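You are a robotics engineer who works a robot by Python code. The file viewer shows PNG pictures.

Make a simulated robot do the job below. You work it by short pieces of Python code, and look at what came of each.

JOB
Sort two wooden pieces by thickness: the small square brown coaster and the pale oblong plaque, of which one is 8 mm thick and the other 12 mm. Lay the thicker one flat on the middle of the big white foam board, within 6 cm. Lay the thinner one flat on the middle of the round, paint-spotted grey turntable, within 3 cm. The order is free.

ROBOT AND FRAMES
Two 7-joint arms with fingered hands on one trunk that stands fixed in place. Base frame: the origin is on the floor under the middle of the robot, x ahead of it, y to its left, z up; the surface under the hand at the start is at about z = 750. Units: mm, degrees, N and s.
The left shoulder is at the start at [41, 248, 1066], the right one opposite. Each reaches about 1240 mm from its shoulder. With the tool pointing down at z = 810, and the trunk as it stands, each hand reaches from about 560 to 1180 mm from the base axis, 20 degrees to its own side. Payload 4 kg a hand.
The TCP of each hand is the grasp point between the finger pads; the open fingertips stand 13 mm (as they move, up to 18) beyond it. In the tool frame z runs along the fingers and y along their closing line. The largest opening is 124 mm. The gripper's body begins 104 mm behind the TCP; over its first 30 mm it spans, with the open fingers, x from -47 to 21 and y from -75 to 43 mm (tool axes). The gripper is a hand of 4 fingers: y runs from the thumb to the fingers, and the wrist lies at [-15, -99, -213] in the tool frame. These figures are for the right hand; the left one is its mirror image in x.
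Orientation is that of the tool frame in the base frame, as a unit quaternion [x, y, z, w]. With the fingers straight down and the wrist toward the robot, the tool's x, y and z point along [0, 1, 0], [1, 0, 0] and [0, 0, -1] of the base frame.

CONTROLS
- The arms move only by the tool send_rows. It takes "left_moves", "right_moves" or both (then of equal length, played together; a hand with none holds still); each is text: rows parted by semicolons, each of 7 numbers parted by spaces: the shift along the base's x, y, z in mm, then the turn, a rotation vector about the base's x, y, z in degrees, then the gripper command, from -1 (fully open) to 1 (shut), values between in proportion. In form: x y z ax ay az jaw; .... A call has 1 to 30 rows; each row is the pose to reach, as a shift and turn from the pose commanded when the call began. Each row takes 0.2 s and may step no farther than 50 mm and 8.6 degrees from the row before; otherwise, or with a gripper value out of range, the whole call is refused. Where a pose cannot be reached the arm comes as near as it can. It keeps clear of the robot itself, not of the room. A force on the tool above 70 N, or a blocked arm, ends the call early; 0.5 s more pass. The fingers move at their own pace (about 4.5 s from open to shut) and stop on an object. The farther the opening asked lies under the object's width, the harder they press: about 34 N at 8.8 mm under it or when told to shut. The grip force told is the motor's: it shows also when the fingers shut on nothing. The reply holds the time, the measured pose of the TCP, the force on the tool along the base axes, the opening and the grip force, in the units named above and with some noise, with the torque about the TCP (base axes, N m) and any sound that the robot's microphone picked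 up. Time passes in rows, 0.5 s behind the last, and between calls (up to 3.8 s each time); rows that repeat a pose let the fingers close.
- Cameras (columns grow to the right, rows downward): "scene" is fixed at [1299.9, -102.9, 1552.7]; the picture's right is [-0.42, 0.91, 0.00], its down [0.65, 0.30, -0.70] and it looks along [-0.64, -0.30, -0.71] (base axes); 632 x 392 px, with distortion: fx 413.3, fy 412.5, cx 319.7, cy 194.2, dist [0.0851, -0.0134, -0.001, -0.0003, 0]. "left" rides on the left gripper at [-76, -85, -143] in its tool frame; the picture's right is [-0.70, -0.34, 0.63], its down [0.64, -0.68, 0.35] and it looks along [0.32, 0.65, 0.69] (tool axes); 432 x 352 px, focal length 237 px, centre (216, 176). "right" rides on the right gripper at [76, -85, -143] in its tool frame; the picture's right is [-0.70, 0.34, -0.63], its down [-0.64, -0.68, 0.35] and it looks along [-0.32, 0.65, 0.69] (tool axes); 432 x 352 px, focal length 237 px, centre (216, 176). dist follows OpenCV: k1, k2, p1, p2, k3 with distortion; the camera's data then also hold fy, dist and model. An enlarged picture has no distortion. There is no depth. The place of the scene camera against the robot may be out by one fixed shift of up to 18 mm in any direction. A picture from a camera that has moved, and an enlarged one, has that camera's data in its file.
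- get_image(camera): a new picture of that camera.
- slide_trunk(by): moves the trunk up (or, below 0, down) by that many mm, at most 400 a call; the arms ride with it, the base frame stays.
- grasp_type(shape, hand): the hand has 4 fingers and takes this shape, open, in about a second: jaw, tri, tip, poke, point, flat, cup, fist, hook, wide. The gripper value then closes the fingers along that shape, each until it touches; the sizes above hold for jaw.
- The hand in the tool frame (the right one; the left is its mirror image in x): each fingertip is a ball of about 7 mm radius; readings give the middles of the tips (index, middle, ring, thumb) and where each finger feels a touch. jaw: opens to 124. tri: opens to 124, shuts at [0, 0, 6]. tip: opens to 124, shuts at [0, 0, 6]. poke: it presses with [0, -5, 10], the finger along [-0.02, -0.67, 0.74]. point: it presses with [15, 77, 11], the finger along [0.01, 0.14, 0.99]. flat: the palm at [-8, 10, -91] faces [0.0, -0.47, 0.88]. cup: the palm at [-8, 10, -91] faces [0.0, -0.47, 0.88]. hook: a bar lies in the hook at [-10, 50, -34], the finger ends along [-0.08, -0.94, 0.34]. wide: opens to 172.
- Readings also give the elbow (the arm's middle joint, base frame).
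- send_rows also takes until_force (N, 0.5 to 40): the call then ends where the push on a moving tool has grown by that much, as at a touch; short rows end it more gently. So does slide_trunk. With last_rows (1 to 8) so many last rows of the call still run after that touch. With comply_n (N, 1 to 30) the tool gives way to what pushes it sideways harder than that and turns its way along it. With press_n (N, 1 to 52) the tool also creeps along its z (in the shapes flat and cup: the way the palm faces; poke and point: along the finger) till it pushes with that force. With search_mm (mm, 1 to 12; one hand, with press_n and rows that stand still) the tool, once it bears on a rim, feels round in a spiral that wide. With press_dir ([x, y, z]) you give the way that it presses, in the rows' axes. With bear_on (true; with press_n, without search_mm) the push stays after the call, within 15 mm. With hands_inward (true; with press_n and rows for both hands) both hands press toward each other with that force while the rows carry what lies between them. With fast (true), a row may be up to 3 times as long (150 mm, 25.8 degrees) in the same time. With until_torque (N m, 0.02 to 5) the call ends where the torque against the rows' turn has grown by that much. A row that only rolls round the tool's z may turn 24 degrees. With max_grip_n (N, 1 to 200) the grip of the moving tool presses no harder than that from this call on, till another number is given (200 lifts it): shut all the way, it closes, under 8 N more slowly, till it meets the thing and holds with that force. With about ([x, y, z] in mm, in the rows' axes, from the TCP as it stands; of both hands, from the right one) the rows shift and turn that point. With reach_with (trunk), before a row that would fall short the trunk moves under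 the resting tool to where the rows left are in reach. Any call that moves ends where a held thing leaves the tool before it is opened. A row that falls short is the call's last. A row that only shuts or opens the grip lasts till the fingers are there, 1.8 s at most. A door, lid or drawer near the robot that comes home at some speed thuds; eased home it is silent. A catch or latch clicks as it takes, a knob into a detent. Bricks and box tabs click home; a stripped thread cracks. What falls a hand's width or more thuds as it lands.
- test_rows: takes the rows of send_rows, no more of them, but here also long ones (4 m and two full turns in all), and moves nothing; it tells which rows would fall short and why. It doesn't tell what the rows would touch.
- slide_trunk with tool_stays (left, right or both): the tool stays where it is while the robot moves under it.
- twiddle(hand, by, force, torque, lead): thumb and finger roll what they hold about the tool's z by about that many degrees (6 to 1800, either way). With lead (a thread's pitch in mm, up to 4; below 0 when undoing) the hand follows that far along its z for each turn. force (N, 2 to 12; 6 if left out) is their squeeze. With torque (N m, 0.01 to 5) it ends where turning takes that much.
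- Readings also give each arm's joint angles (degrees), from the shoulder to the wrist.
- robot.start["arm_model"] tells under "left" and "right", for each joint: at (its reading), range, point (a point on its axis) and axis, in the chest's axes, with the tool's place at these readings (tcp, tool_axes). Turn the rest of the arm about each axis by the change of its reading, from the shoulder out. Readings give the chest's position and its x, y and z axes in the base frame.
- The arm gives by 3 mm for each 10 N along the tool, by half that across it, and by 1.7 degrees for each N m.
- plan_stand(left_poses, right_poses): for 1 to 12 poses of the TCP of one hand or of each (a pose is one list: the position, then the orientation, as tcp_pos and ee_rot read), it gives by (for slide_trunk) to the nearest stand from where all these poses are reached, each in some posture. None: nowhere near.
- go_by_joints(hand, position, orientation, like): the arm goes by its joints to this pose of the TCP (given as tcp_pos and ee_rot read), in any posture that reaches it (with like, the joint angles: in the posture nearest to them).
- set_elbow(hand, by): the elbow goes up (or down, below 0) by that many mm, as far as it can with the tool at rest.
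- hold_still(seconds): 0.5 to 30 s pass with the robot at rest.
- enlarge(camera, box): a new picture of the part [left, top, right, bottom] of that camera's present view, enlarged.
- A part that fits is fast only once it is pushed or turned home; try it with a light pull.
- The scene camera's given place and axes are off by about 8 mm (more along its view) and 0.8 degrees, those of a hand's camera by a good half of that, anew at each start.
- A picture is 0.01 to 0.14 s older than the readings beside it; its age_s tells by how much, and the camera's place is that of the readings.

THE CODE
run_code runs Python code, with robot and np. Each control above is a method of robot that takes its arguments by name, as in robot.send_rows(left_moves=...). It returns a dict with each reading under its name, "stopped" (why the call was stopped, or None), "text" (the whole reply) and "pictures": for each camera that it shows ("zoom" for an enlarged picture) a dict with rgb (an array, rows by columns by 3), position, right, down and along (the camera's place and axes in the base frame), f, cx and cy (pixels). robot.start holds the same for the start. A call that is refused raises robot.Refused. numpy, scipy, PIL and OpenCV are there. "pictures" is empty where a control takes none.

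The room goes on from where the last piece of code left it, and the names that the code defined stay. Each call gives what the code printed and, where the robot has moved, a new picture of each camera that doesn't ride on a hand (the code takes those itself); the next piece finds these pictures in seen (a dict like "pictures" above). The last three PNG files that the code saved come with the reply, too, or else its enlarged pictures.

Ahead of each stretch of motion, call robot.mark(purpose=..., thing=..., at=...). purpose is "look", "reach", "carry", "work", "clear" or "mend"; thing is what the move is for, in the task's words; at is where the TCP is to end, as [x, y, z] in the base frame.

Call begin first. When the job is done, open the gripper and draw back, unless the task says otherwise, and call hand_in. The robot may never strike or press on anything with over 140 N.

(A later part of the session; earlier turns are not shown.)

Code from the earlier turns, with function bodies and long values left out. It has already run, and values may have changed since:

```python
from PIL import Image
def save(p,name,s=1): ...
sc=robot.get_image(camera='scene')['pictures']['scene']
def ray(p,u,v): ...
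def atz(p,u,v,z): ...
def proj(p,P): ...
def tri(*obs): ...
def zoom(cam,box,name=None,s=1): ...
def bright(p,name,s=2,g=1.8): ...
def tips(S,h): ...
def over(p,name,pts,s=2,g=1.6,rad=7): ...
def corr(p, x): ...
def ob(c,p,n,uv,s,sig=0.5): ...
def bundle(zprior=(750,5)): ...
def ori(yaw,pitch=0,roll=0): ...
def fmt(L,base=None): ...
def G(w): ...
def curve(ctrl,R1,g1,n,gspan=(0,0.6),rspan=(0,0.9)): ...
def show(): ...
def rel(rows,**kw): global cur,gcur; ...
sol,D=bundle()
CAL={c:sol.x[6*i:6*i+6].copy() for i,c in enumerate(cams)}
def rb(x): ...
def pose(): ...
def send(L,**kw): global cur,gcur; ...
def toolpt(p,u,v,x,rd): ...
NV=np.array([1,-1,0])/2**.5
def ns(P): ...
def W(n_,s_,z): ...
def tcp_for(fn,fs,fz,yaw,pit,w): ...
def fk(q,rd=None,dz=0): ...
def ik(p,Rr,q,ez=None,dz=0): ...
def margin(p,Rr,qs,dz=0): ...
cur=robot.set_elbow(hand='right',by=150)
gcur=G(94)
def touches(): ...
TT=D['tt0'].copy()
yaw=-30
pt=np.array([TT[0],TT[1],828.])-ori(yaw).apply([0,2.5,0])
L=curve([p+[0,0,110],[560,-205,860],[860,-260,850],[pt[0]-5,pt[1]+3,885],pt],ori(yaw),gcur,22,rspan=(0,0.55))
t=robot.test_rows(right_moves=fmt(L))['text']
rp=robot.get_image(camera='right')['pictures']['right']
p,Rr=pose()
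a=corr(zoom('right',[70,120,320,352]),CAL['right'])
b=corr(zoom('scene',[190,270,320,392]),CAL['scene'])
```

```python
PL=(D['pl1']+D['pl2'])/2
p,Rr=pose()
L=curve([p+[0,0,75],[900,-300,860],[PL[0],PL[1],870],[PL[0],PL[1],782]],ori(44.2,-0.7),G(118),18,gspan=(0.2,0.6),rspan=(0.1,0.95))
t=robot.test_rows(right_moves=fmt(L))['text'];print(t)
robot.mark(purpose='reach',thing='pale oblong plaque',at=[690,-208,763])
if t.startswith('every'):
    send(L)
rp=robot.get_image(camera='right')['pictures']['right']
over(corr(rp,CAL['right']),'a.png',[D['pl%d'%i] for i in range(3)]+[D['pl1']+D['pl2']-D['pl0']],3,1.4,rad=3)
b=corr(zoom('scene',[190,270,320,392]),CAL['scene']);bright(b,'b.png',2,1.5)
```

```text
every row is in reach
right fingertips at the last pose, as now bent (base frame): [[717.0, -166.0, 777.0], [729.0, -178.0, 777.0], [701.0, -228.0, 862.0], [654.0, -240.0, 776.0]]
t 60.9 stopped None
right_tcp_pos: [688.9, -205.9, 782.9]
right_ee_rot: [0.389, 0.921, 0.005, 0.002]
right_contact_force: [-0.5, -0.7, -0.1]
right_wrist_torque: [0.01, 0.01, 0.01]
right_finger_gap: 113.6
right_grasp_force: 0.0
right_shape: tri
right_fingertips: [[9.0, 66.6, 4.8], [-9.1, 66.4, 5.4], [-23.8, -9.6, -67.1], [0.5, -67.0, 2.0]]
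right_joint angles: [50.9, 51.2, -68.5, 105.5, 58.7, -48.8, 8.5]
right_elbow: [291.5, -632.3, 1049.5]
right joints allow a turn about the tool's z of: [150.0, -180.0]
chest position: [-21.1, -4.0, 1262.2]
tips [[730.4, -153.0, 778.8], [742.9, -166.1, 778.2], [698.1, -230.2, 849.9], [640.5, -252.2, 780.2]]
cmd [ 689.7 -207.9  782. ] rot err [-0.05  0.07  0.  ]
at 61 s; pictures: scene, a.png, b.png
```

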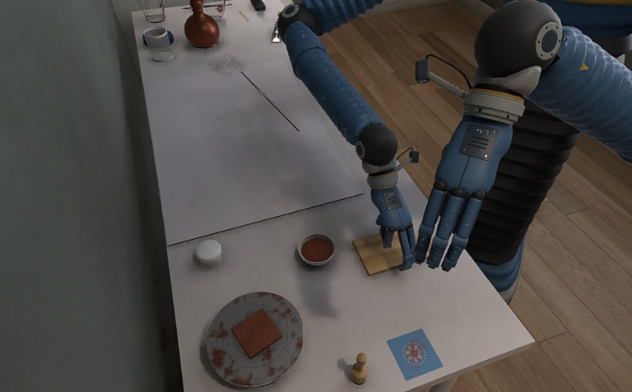

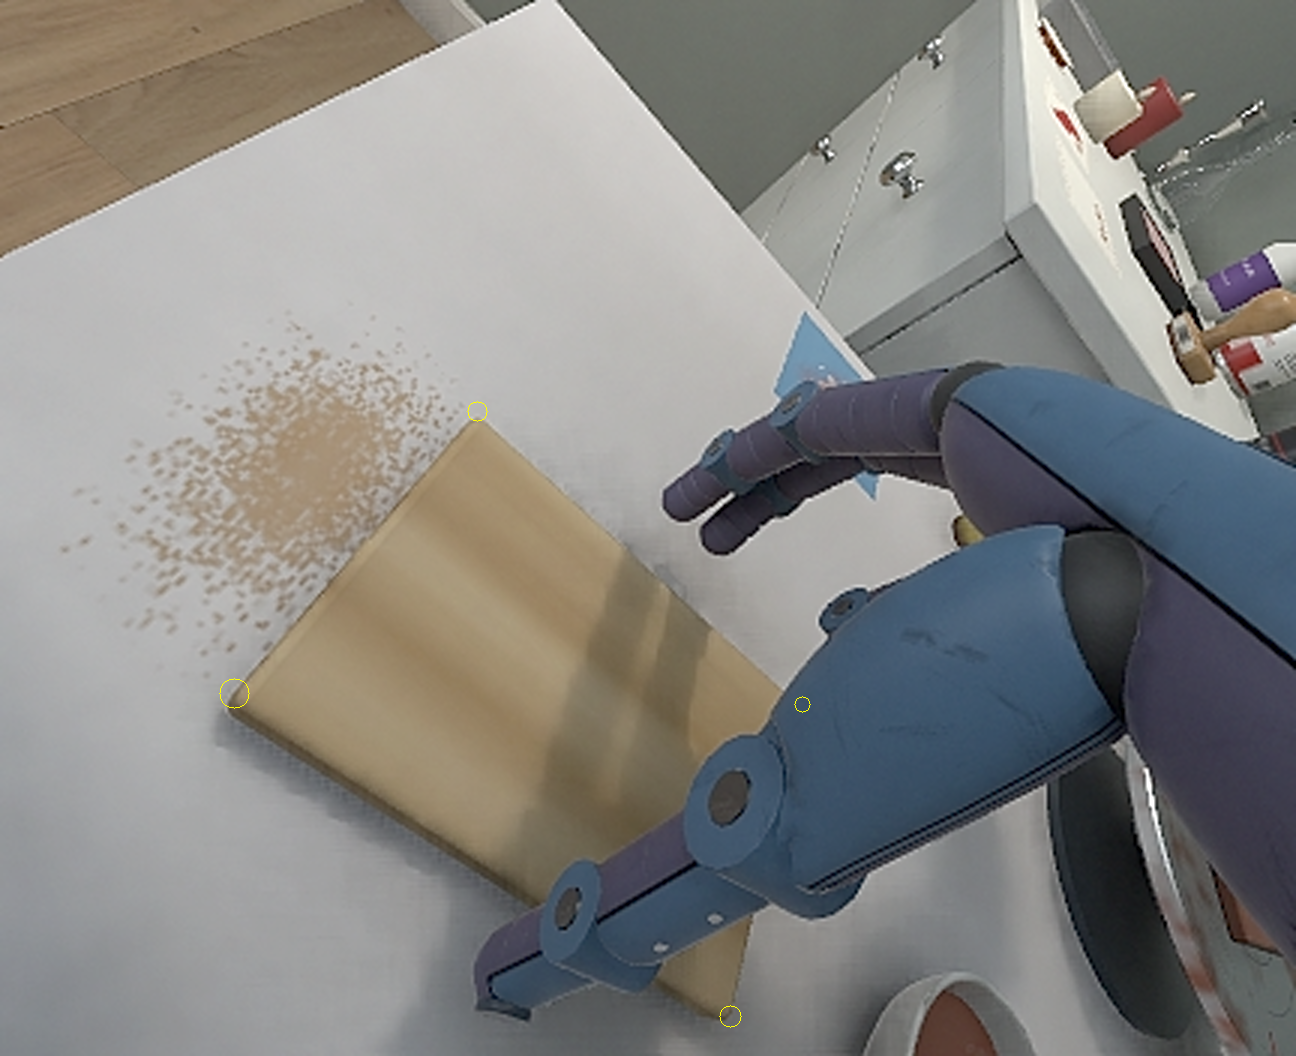

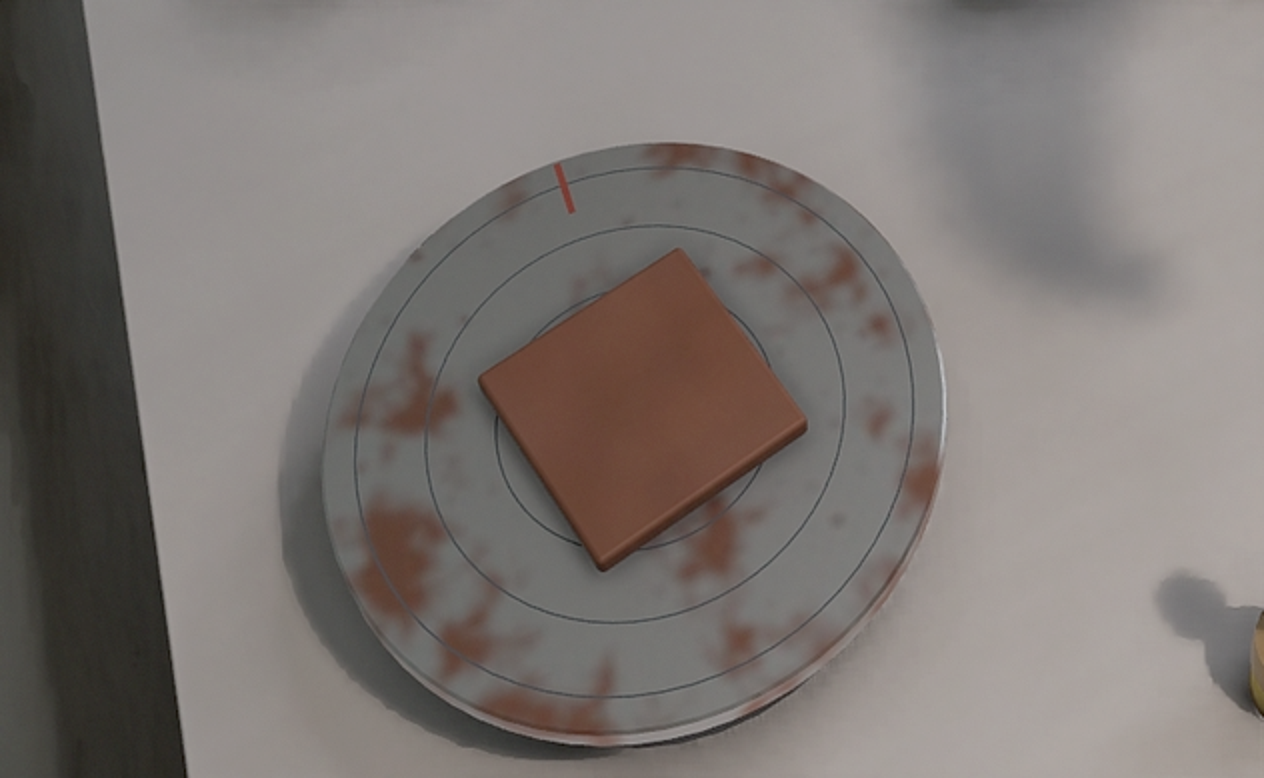

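```python
cc=np.mean([atz(b,u/2,v/2,811.3) for u,v in [(680,246),(809,420),(603,564),(476,378)]],0);print('coaster off centre',(cc-TT).round(1))
rpc=corr(rp,CAL['right']); pq=[atz(rpc,u/3,v/3,762) for u,v in [(478,414),(231,696),(728,1025)]]
PL2=(pq[0]+pq[2])/2; print(np.round(pq,1),PL2)
PLc=(PL+PL2)/2
p,Rr=pose(); e=(PLc-p)[:2]
send([(p+[e[0],e[1],-d],Rr,gcur) for d in [4,9,13,16,17.5,18.5,19.5,20.5,21.5,22.5,23.5]],until_force=2.5)
p,Rr=pose()
if cur['stopped'] and p[2]<766:
    send([(p,Rr,G(92))]*5,max_grip_n=10)
touches()
a0=corr(zoom('right',[70,100,330,352]),CAL['right']);bright(a0,'a.png',3,1.5)
b=corr(zoom('scene',[345,205,445,285]),CAL['scene']);bright(b,'b.png',2,1.5)
```

```text
coaster off centre [-1.6  2.5  8. ]
[[ 672.9 -121.5  762. ]
 [ 602.2 -189.   762. ]
 [ 704.4 -296.4  762. ]] [ 688.66538018 -208.93273636  762.        ]
t 63.6 stopped stopped in row 11 (right hand): the force on the tool changed by as much as was asked; the commanded pose now lies on the row's line, as far along as the tool got
right_tcp_pos: [687.0, -206.8, 762.7]
right_ee_rot: [0.389, 0.921, 0.006, 0.003]
right_contact_force: [0.0, 0.0, 0.7]
right_wrist_torque: [0.04, -0.02, 0.01]
right_finger_gap: 113.6
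right_grasp_force: 0.0
right_shape: tri
right_fingertips: [[9.0, 66.6, 4.8], [-9.1, 66.4, 5.4], [-23.8, -9.6, -67.1], [0.5, -67.0, 2.0]]
right_touch: [-, [-12.9, 67.5, 12.3], -, -]
right_joint angles: [49.6, 50.7, -68.8, 104.3, 57.8, -47.3, 8.0]
right_elbow: [292.3, -630.0, 1039.3]
right joints allow a turn about the tool's z of: [110.0, -180.0]
chest position: [-21.2, -4.0, 1262.2]
stopped in row 11 (right hand): the force on the tool changed by as much as was asked; the commanded pose now lies on the row's line, as far along as the tool got
tips [[728.5, -153.9, 758.8], [741.0, -167.0, 758.2], [696.0, -231.1, 829.7], [638.6, -253.1, 759.8]]
cmd [ 687.  -206.8  762.7] rot err [0. 0. 0.]
t 65.6 stopped None
right_tcp_pos: [687.1, -206.7, 763.1]
right_ee_rot: [0.389, 0.921, 0.005, 0.002]
right_contact_force: [0.3, 0.1, 1.7]
right_mean force: [-0.03, 0.01, 1.31]
right_wrist_torque: [-0.02, -0.01, 0.04]
right_finger_gap: 97.5
right_grasp_force: 9.8
right_shape: tri
right_fingertips: [[8.7, 54.9, 5.0], [-9.0, 54.6, 4.6], [-23.7, -6.7, -79.3], [0.4, -55.9, 4.2]]
right_touch: [[8.9, 49.9, 4.5], [-9.0, 51.1, 6.3], -, [-0.2, -50.3, 3.1]]
right_joint angles: [49.6, 50.7, -68.8, 104.3, 57.8, -47.3, 8.0]
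right_elbow: [292.3, -630.0, 1039.3]
right joints allow a turn about the tool's z of: [110.0, -180.0]
chest position: [-21.3, -3.9, 1262.2]
tips [[720.4, -162.1, 758.7], [732.5, -175.1, 759.1], [698.2, -229.0, 842.3], [646.8, -245.4, 758.3]]
cmd [ 687.  -206.8  762.7] rot err [-0.06  0.15  0.  ]
touch [623.8 389.8 759.1]
touch [641.7 390.7 757.3]
-
touch [631.5 289.4 759.5]
at 66 s; pictures: scene, a.png, b.png
```

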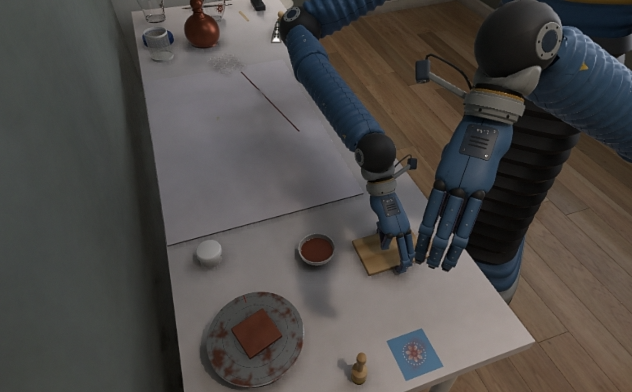

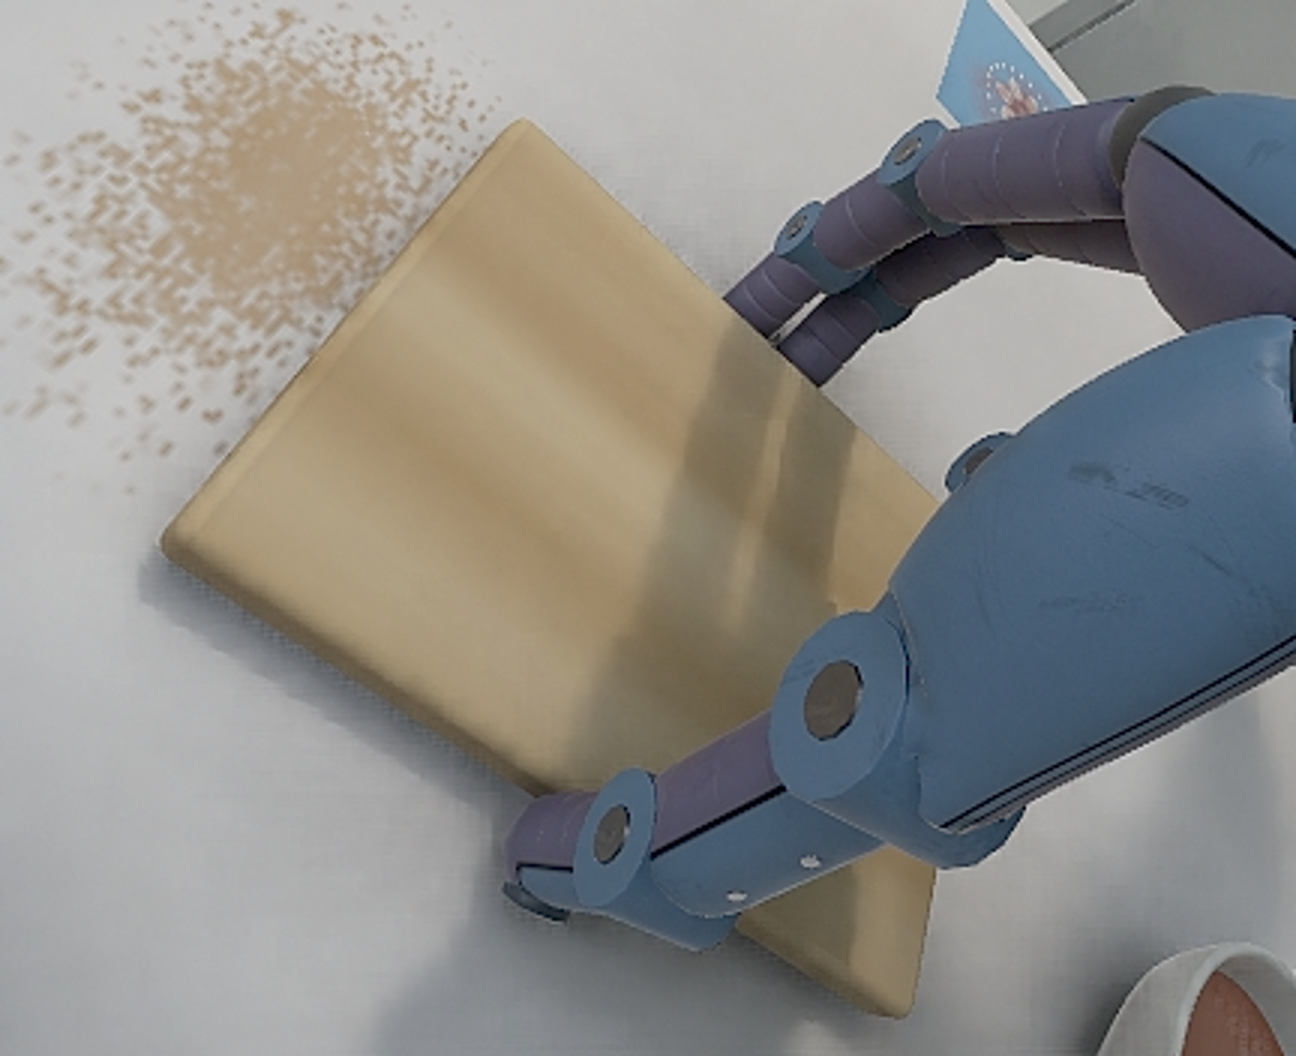

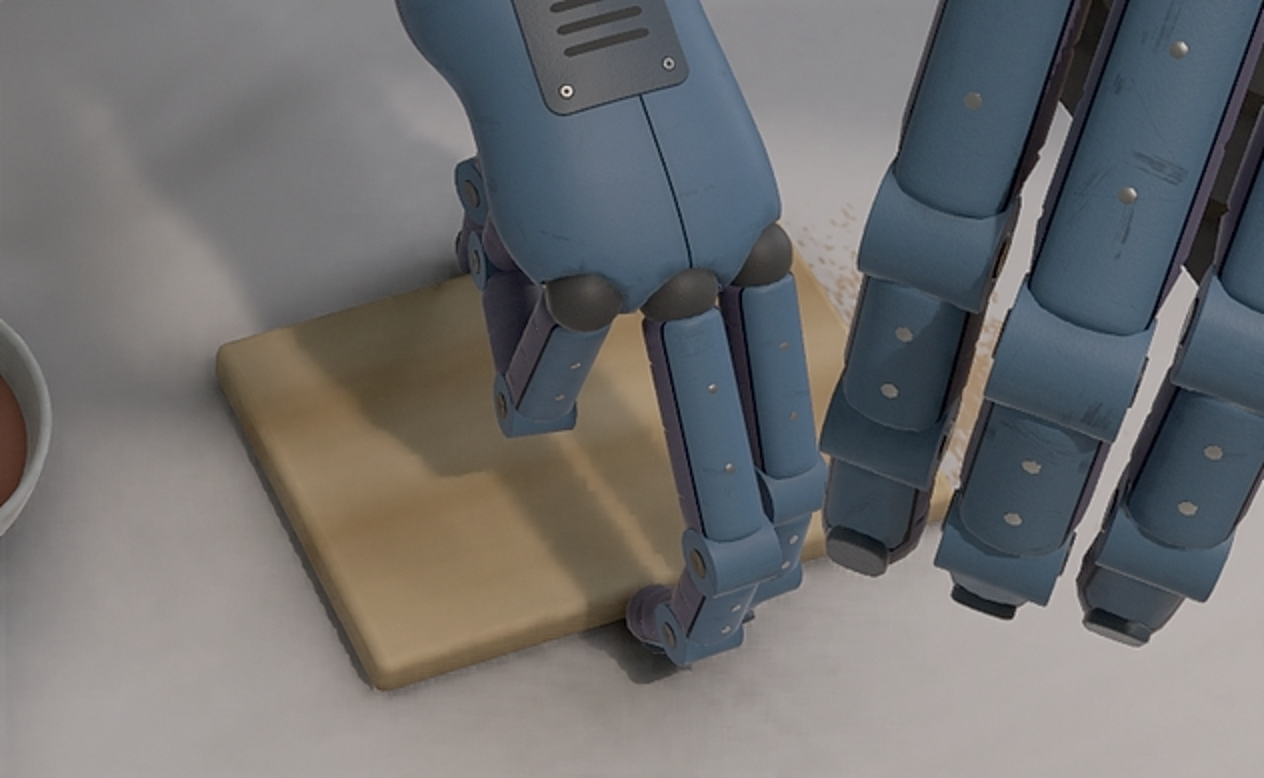

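```python
BM=np.mean([D['bo%d'%i] for i in range(4)],0); print(BM)
robot.mark(purpose='carry',thing='pale oblong plaque',at=[449,-777,768])
p,Rr=pose()
send(curve([p+[0,0,14]],Rr,gcur,4))
touches()
a=corr(zoom('right',[70,100,330,352]),CAL['right']);bright(a,'a.png',3,1.5)
b=corr(zoom('scene',[130,30,380,260]),CAL['scene']);over(b,'b.png',[BM]+[D['bo%d'%i] for i in range(4)],2,1.3)
```

```text
[ 448.6725436  -777.3937933   754.74923569]
t 67.3 stopped None
right_tcp_pos: [688.6, -208.0, 775.4]
right_ee_rot: [0.389, 0.921, 0.005, 0.002]
right_contact_force: [0.1, -0.8, -0.8]
right_wrist_torque: [0.0, 0.01, -0.01]
right_finger_gap: 97.5
right_grasp_force: 9.9
right_shape: tri
right_fingertips: [[8.7, 54.9, 5.0], [-9.0, 54.6, 4.6], [-25.0, -5.7, -79.8], [0.4, -55.9, 4.2]]
right_touch: [[9.4, 50.1, 4.7], [-9.0, 49.6, 4.9], -, [0.6, -49.8, 2.1]]
right_joint angles: [50.2, 51.0, -68.4, 105.0, 58.4, -48.4, 8.2]
right_elbow: [289.7, -628.0, 1045.3]
right joints allow a turn about the tool's z of: [110.0, -180.0]
chest position: [-21.1, -4.0, 1262.2]
tips [[721.9, -163.4, 771.0], [734.0, -176.4, 771.4], [701.3, -230.5, 855.1], [648.3, -246.7, 770.6]]
cmd [ 687.  -206.8  776.7] rot err [-0.06  0.15  0.  ]
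touch [625.3 390.1 771.2]
touch [643.7 389.4 771. ]
-
touch [632.7 290.1 772.8]
at 67 s; pictures: scene, a.png, b.png
```

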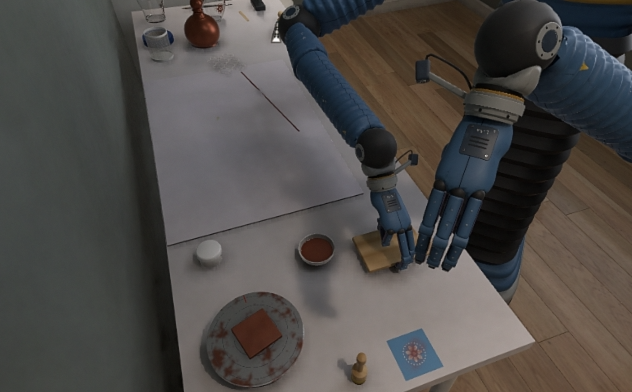

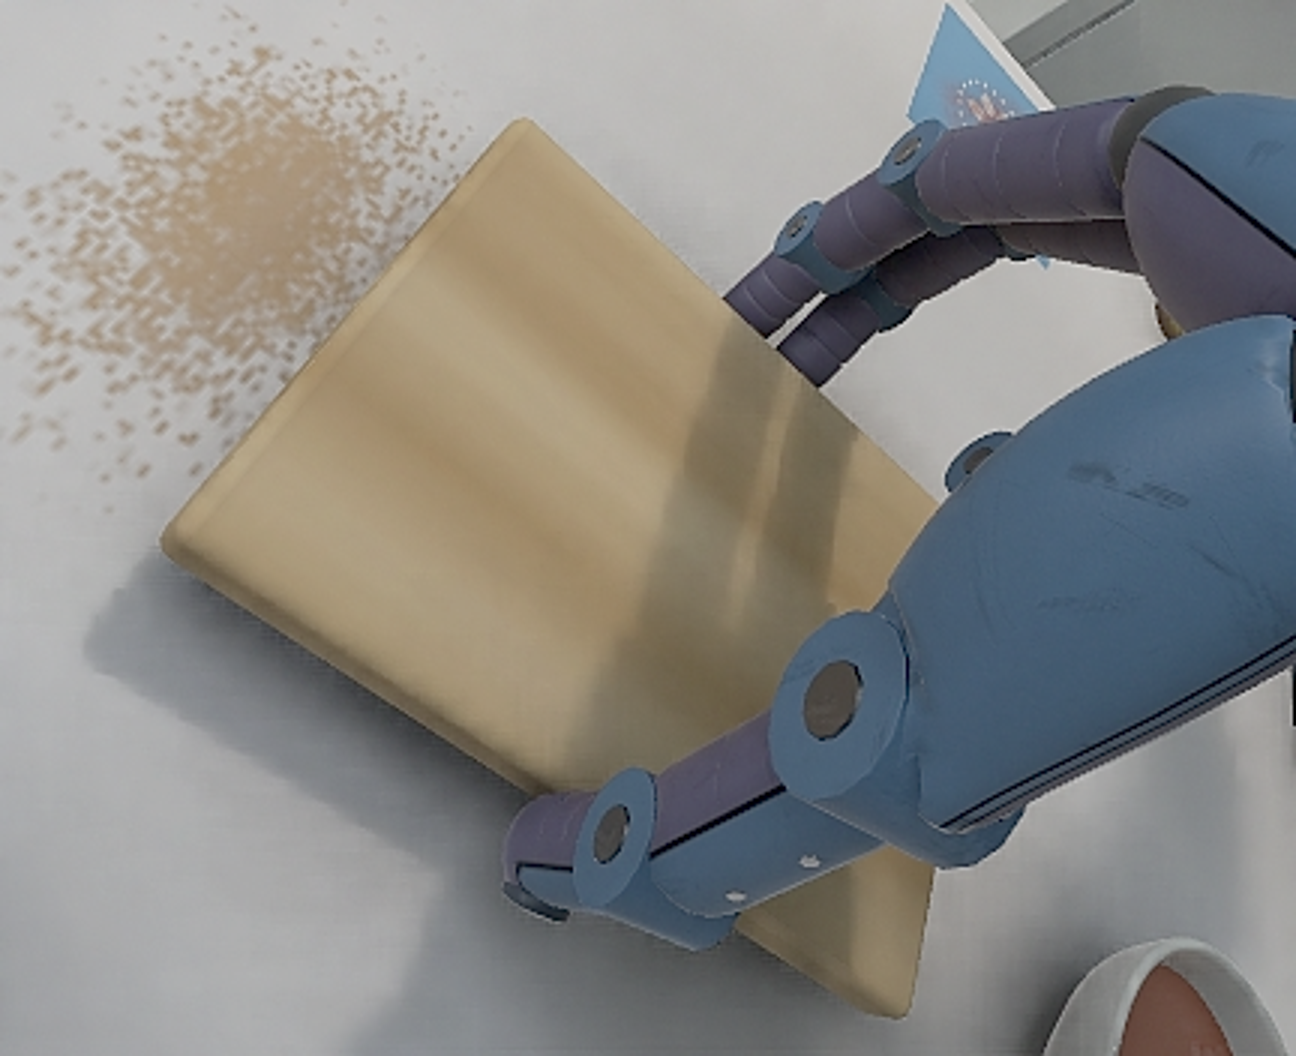

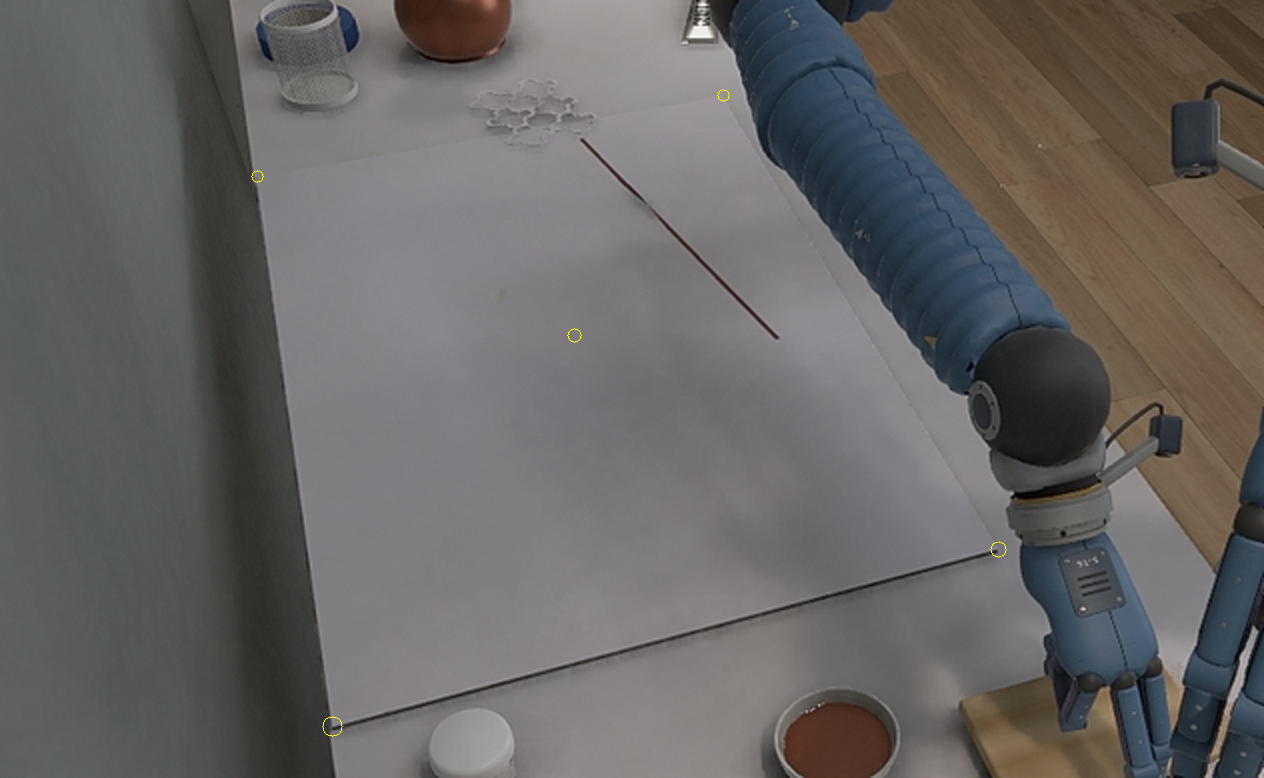

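```python
p,Rr=pose()
L=curve([p+[0,0,60],W(650,150,835),[BM[0],BM[1],850],[BM[0],BM[1],779]],ori(-45,-0.7),gcur,23,rspan=(0.05,0.95))
t=robot.test_rows(right_moves=fmt(L))['text'];print(t)
if t.startswith('every'):
    send(L)
    if not cur['stopped'] and cur['right_grasp_force']>5:
        p,Rr=pose()
        send([(p+[0,0,-d],Rr,gcur) for d in [3,6,8,9.5,10.5,11.5,12.5,13.5,14.5,15.5,16.5,17.5]],until_force=2.5)
a=corr(zoom('right',[70,100,330,352]),CAL['right']);bright(a,'a.png',2,1.5)
b=corr(zoom('scene',[130,30,380,260]),CAL['scene']);over(b,'b.png',[BM]+[D['bo%d'%i] for i in range(4)],2,1.3)
```

```text
every row is in reach
right fingertips at the last pose, as now bent (base frame): [[496.0, -810.0, 773.0], [483.0, -823.0, 773.0], [428.0, -791.0, 857.0], [411.0, -738.0, 773.0]]
t 72.8 stopped None
right_tcp_pos: [450.8, -778.7, 777.4]
right_ee_rot: [0.923, 0.384, 0.001, 0.001]
right_contact_force: [0.4, 0.4, -1.1]
right_wrist_torque: [-0.01, -0.02, -0.02]
right_finger_gap: 97.5
right_grasp_force: 10.3
right_shape: tri
right_fingertips: [[8.7, 54.9, 5.0], [-9.0, 54.6, 4.6], [-25.0, -5.7, -79.8], [1.0, -54.9, 4.1]]
right_touch: [[8.8, 50.2, 5.4], [-8.7, 50.3, 4.7], -, [0.3, -50.0, 1.3]]
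right_joint angles: [30.3, 98.6, -69.7, 108.9, 31.7, -41.4, 96.8]
right_elbow: [3.9, -767.5, 1309.6]
right joints allow a turn about the tool's z of: [120.0, -40.0]
chest position: [-23.9, -5.9, 1262.3]
tips [[495.9, -811.2, 772.6], [483.2, -823.6, 772.9], [428.9, -792.3, 857.2], [412.6, -739.3, 773.2]]
cmd [ 448.7 -777.4  779. ] rot err [0.43 0.35 0.18]
t 74.8 stopped stopped in row 7 (right hand): the force on the tool changed by as much as was asked; the commanded pose now lies on the row's line, as far along as the tool got
right_tcp_pos: [450.1, -777.6, 768.4]
right_ee_rot: [0.923, 0.384, 0.002, 0.003]
right_contact_force: [-0.3, -0.3, 1.3]
right_wrist_torque: [-0.07, -0.03, -0.02]
right_finger_gap: 97.0
right_grasp_force: 9.6
right_shape: tri
right_fingertips: [[8.7, 54.9, 5.0], [-9.0, 54.6, 4.6], [-25.0, -5.7, -79.8], [0.4, -55.9, 3.9]]
right_touch: [[8.7, 50.4, 5.4], [-9.9, 51.0, 7.4], -, [0.5, -50.0, 2.4]]
right_joint angles: [30.0, 97.8, -70.1, 108.3, 30.4, -41.3, 97.8]
right_elbow: [6.7, -768.4, 1302.9]
right joints allow a turn about the tool's z of: [120.0, -40.0]
chest position: [-24.0, -5.7, 1262.3]
stopped in row 7 (right hand): the force on the tool changed by as much as was asked; the commanded pose now lies on the row's line, as far along as the tool got
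tips [[495.2, -810.1, 763.8], [482.5, -822.5, 764.2], [428.0, -791.0, 848.1], [410.8, -737.9, 764.1]]
cmd [ 450.1 -777.6  768.4] rot err [0. 0. 0.]
at 75 s; pictures: scene, a.png, b.png
```

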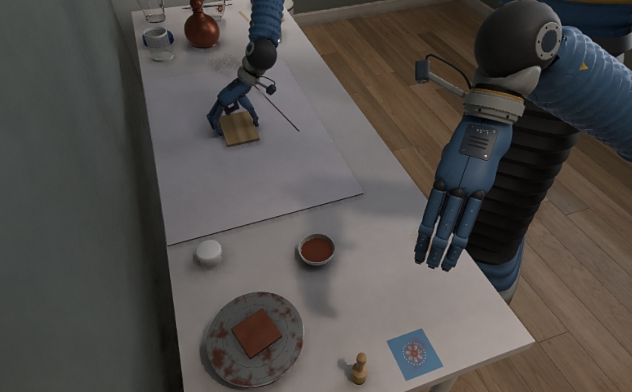

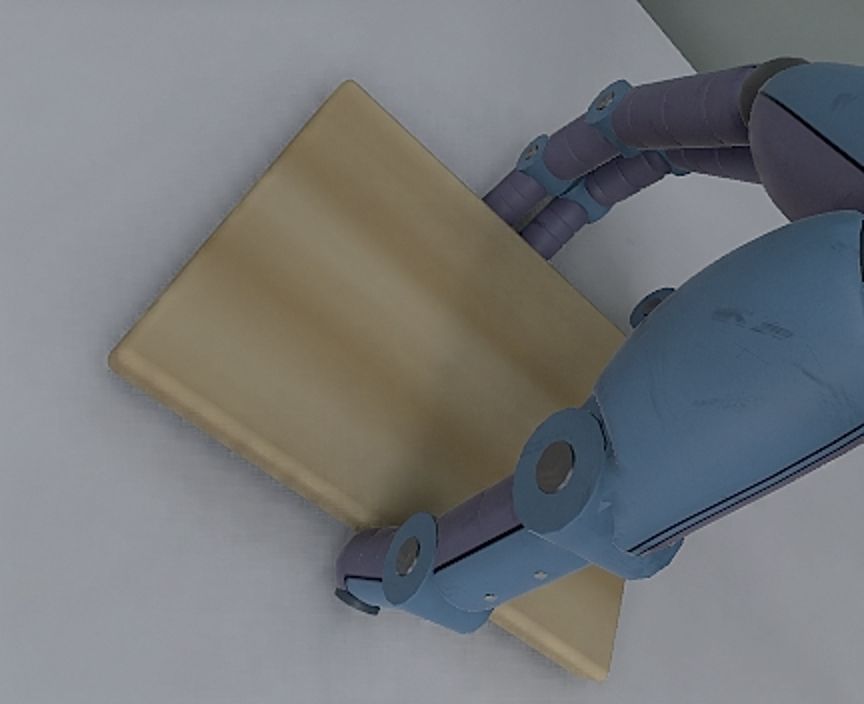

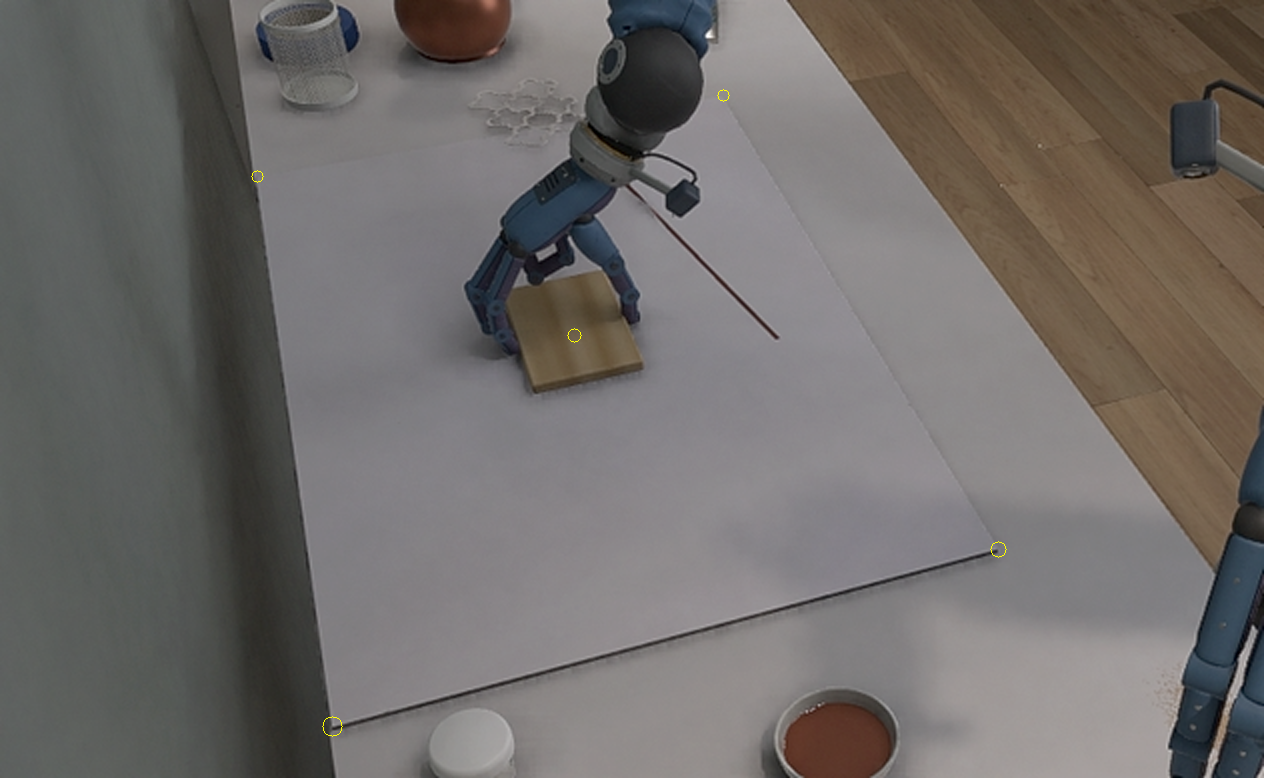

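```python
p,Rr=pose(); end=p+[0,0,170]-50*NV
robot.mark(purpose='clear',thing='pale oblong plaque',at=end.round().tolist())
gcur=-1.
L=[(p+[0,0,0.3*(i+1)],Rr,-1.) for i in range(4)]+curve([p+[0,0,100],end],Rr,-1.,10)
send(L)
b=corr(zoom('scene',[200,100,280,160]),CAL['scene']);over(b,'a.png',[BM+[0,0,12]],2,1.5,rad=3)
b2=corr(zoom('scene',[190,270,320,392]),CAL['scene']);over(b2,'b.png',[TT+[0,0,8]],2,1.5,rad=3)
s3=robot.get_image(camera='scene')['pictures']['scene']
Image.fromarray(np.vstack([np.asarray(sc['rgb']),np.asarray(s3['rgb'])]).astype(np.uint8)).resize((948,1176),Image.LANCZOS).save('c.png')
```

```text
t 79.2 stopped None
right_tcp_pos: [414.1, -742.6, 937.5]
right_ee_rot: [0.924, 0.383, 0.001, 0.003]
right_contact_force: [-0.1, -0.6, -0.4]
right_wrist_torque: [-0.03, 0.0, 0.04]
right_finger_gap: 123.1
right_grasp_force: 0.1
right_shape: tri
right_fingertips: [[9.6, 68.8, 5.5], [-8.6, 68.7, 5.3], [-24.1, -9.6, -67.0], [0.3, -69.1, 0.6]]
right_joint angles: [32.7, 113.3, -62.6, 122.8, 45.6, -45.3, 90.0]
right_elbow: [-69.1, -737.2, 1421.9]
right joints allow a turn about the tool's z of: [110.0, -360.0]
chest position: [-25.2, -6.4, 1261.7]
tips [[469.6, -784.5, 932.4], [456.6, -797.3, 932.6], [390.0, -752.5, 1004.4], [365.4, -693.6, 936.5]]
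cmd [ 414.7 -742.2  938.4] rot err [-0.04  0.11 -0.15]
at 79 s; pictures: scene, a.png, b.png, c.png
```

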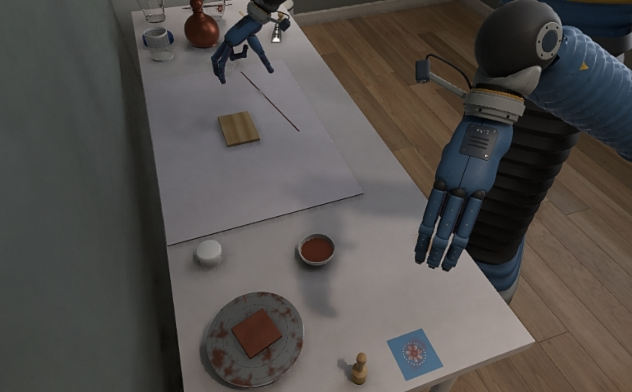

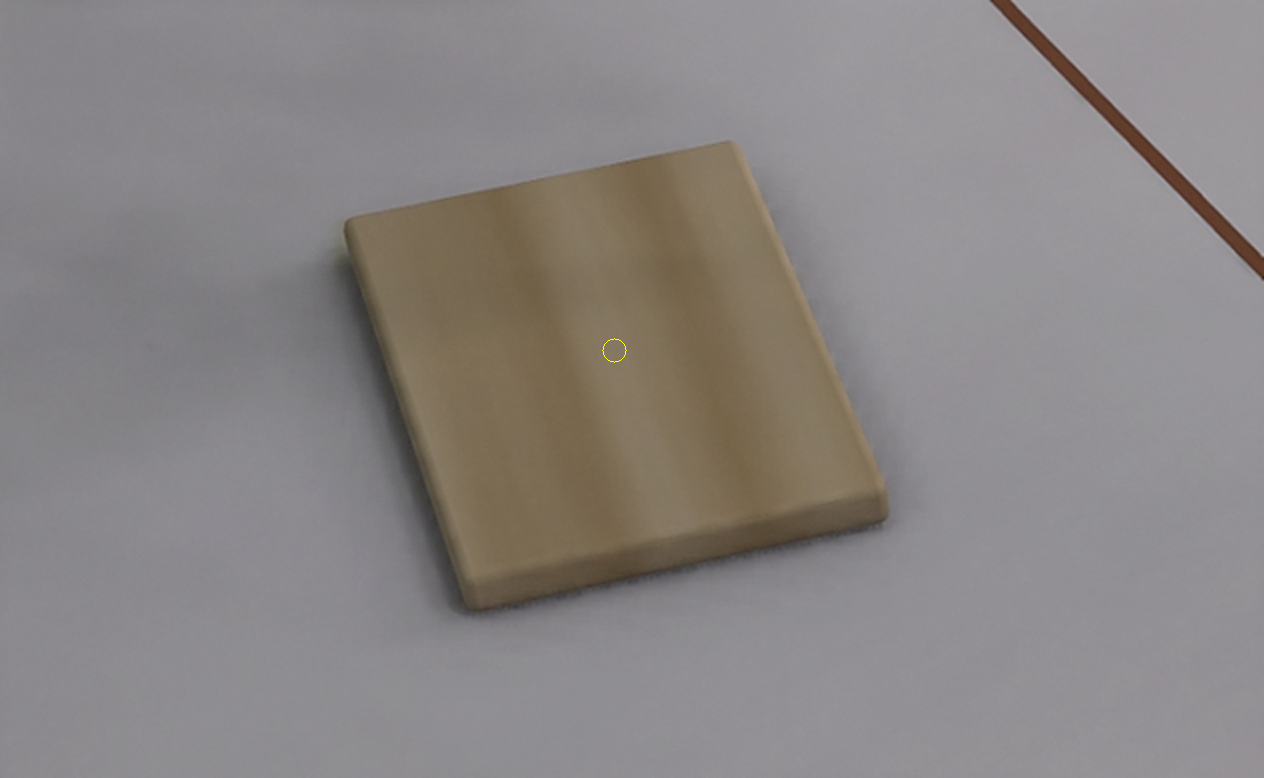

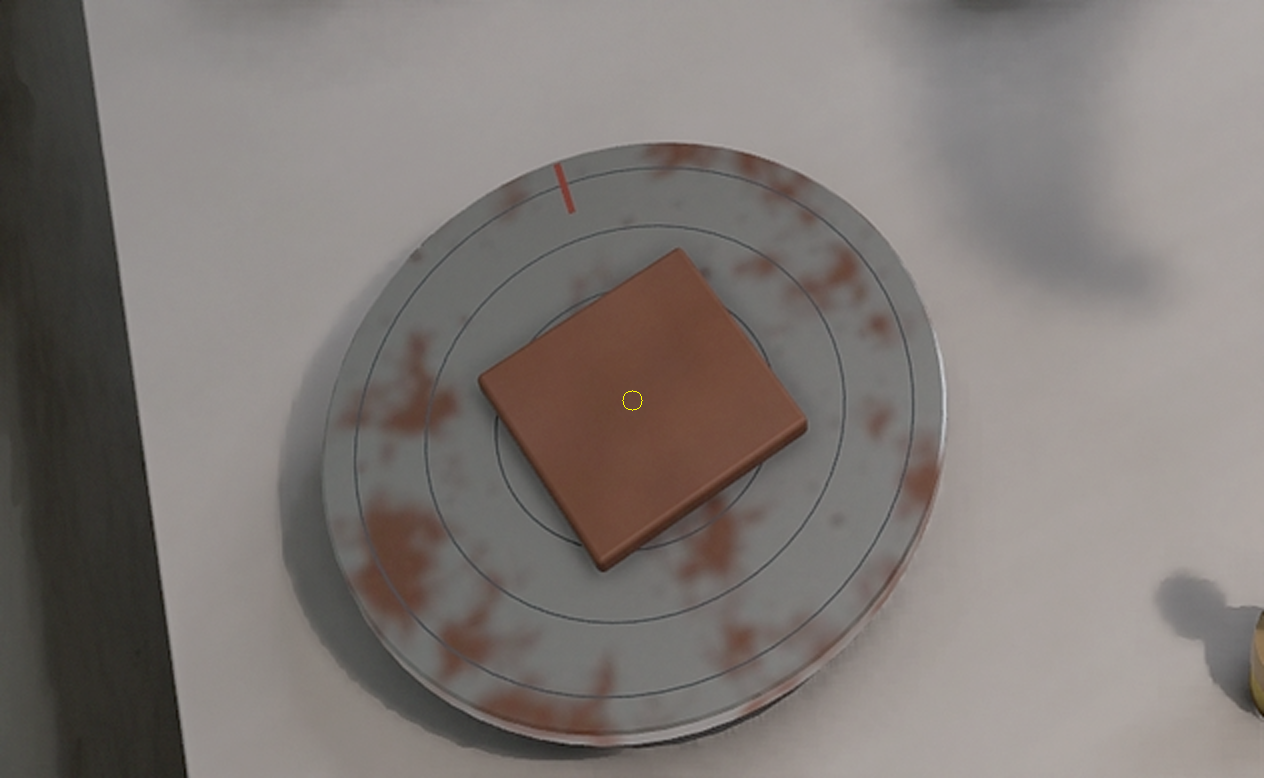

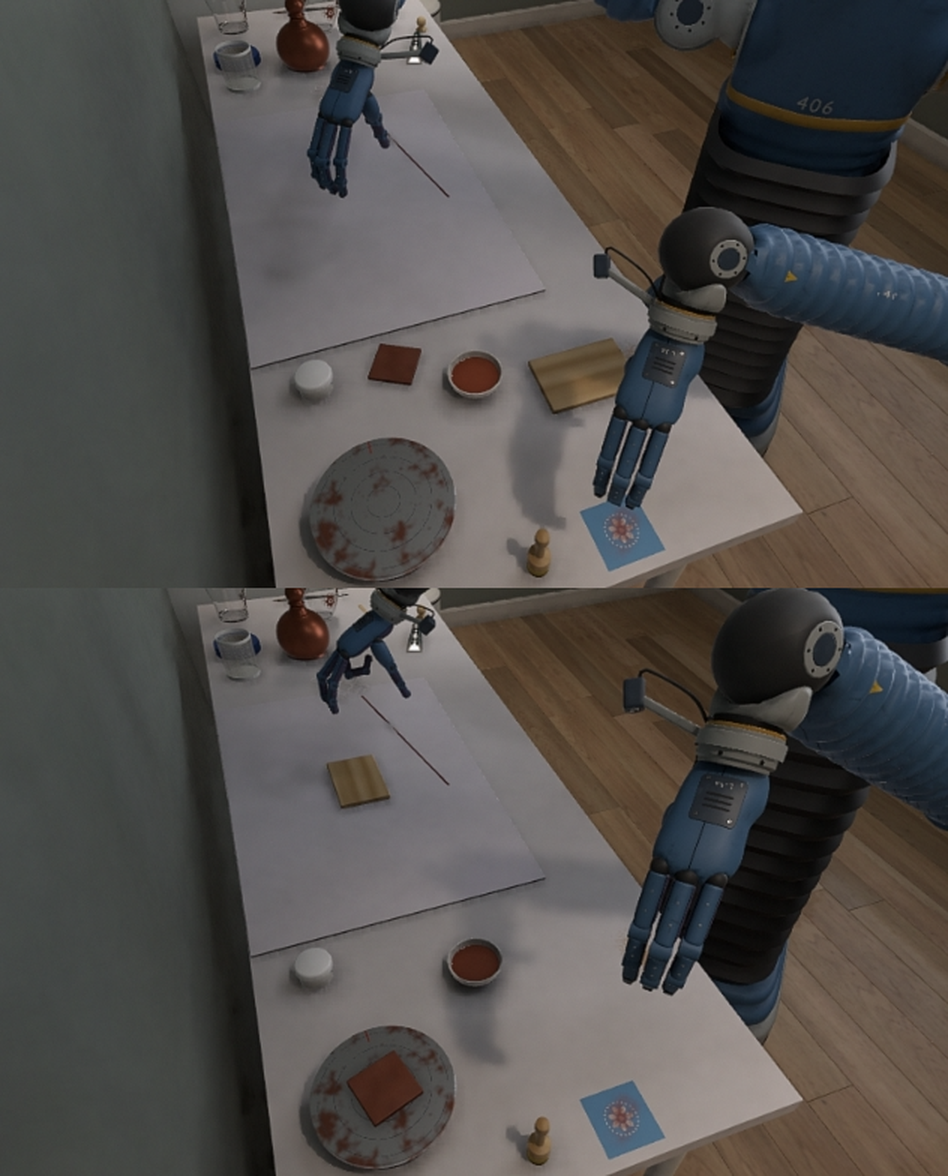

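Request:
hand_in()

```text
Handed in.
```

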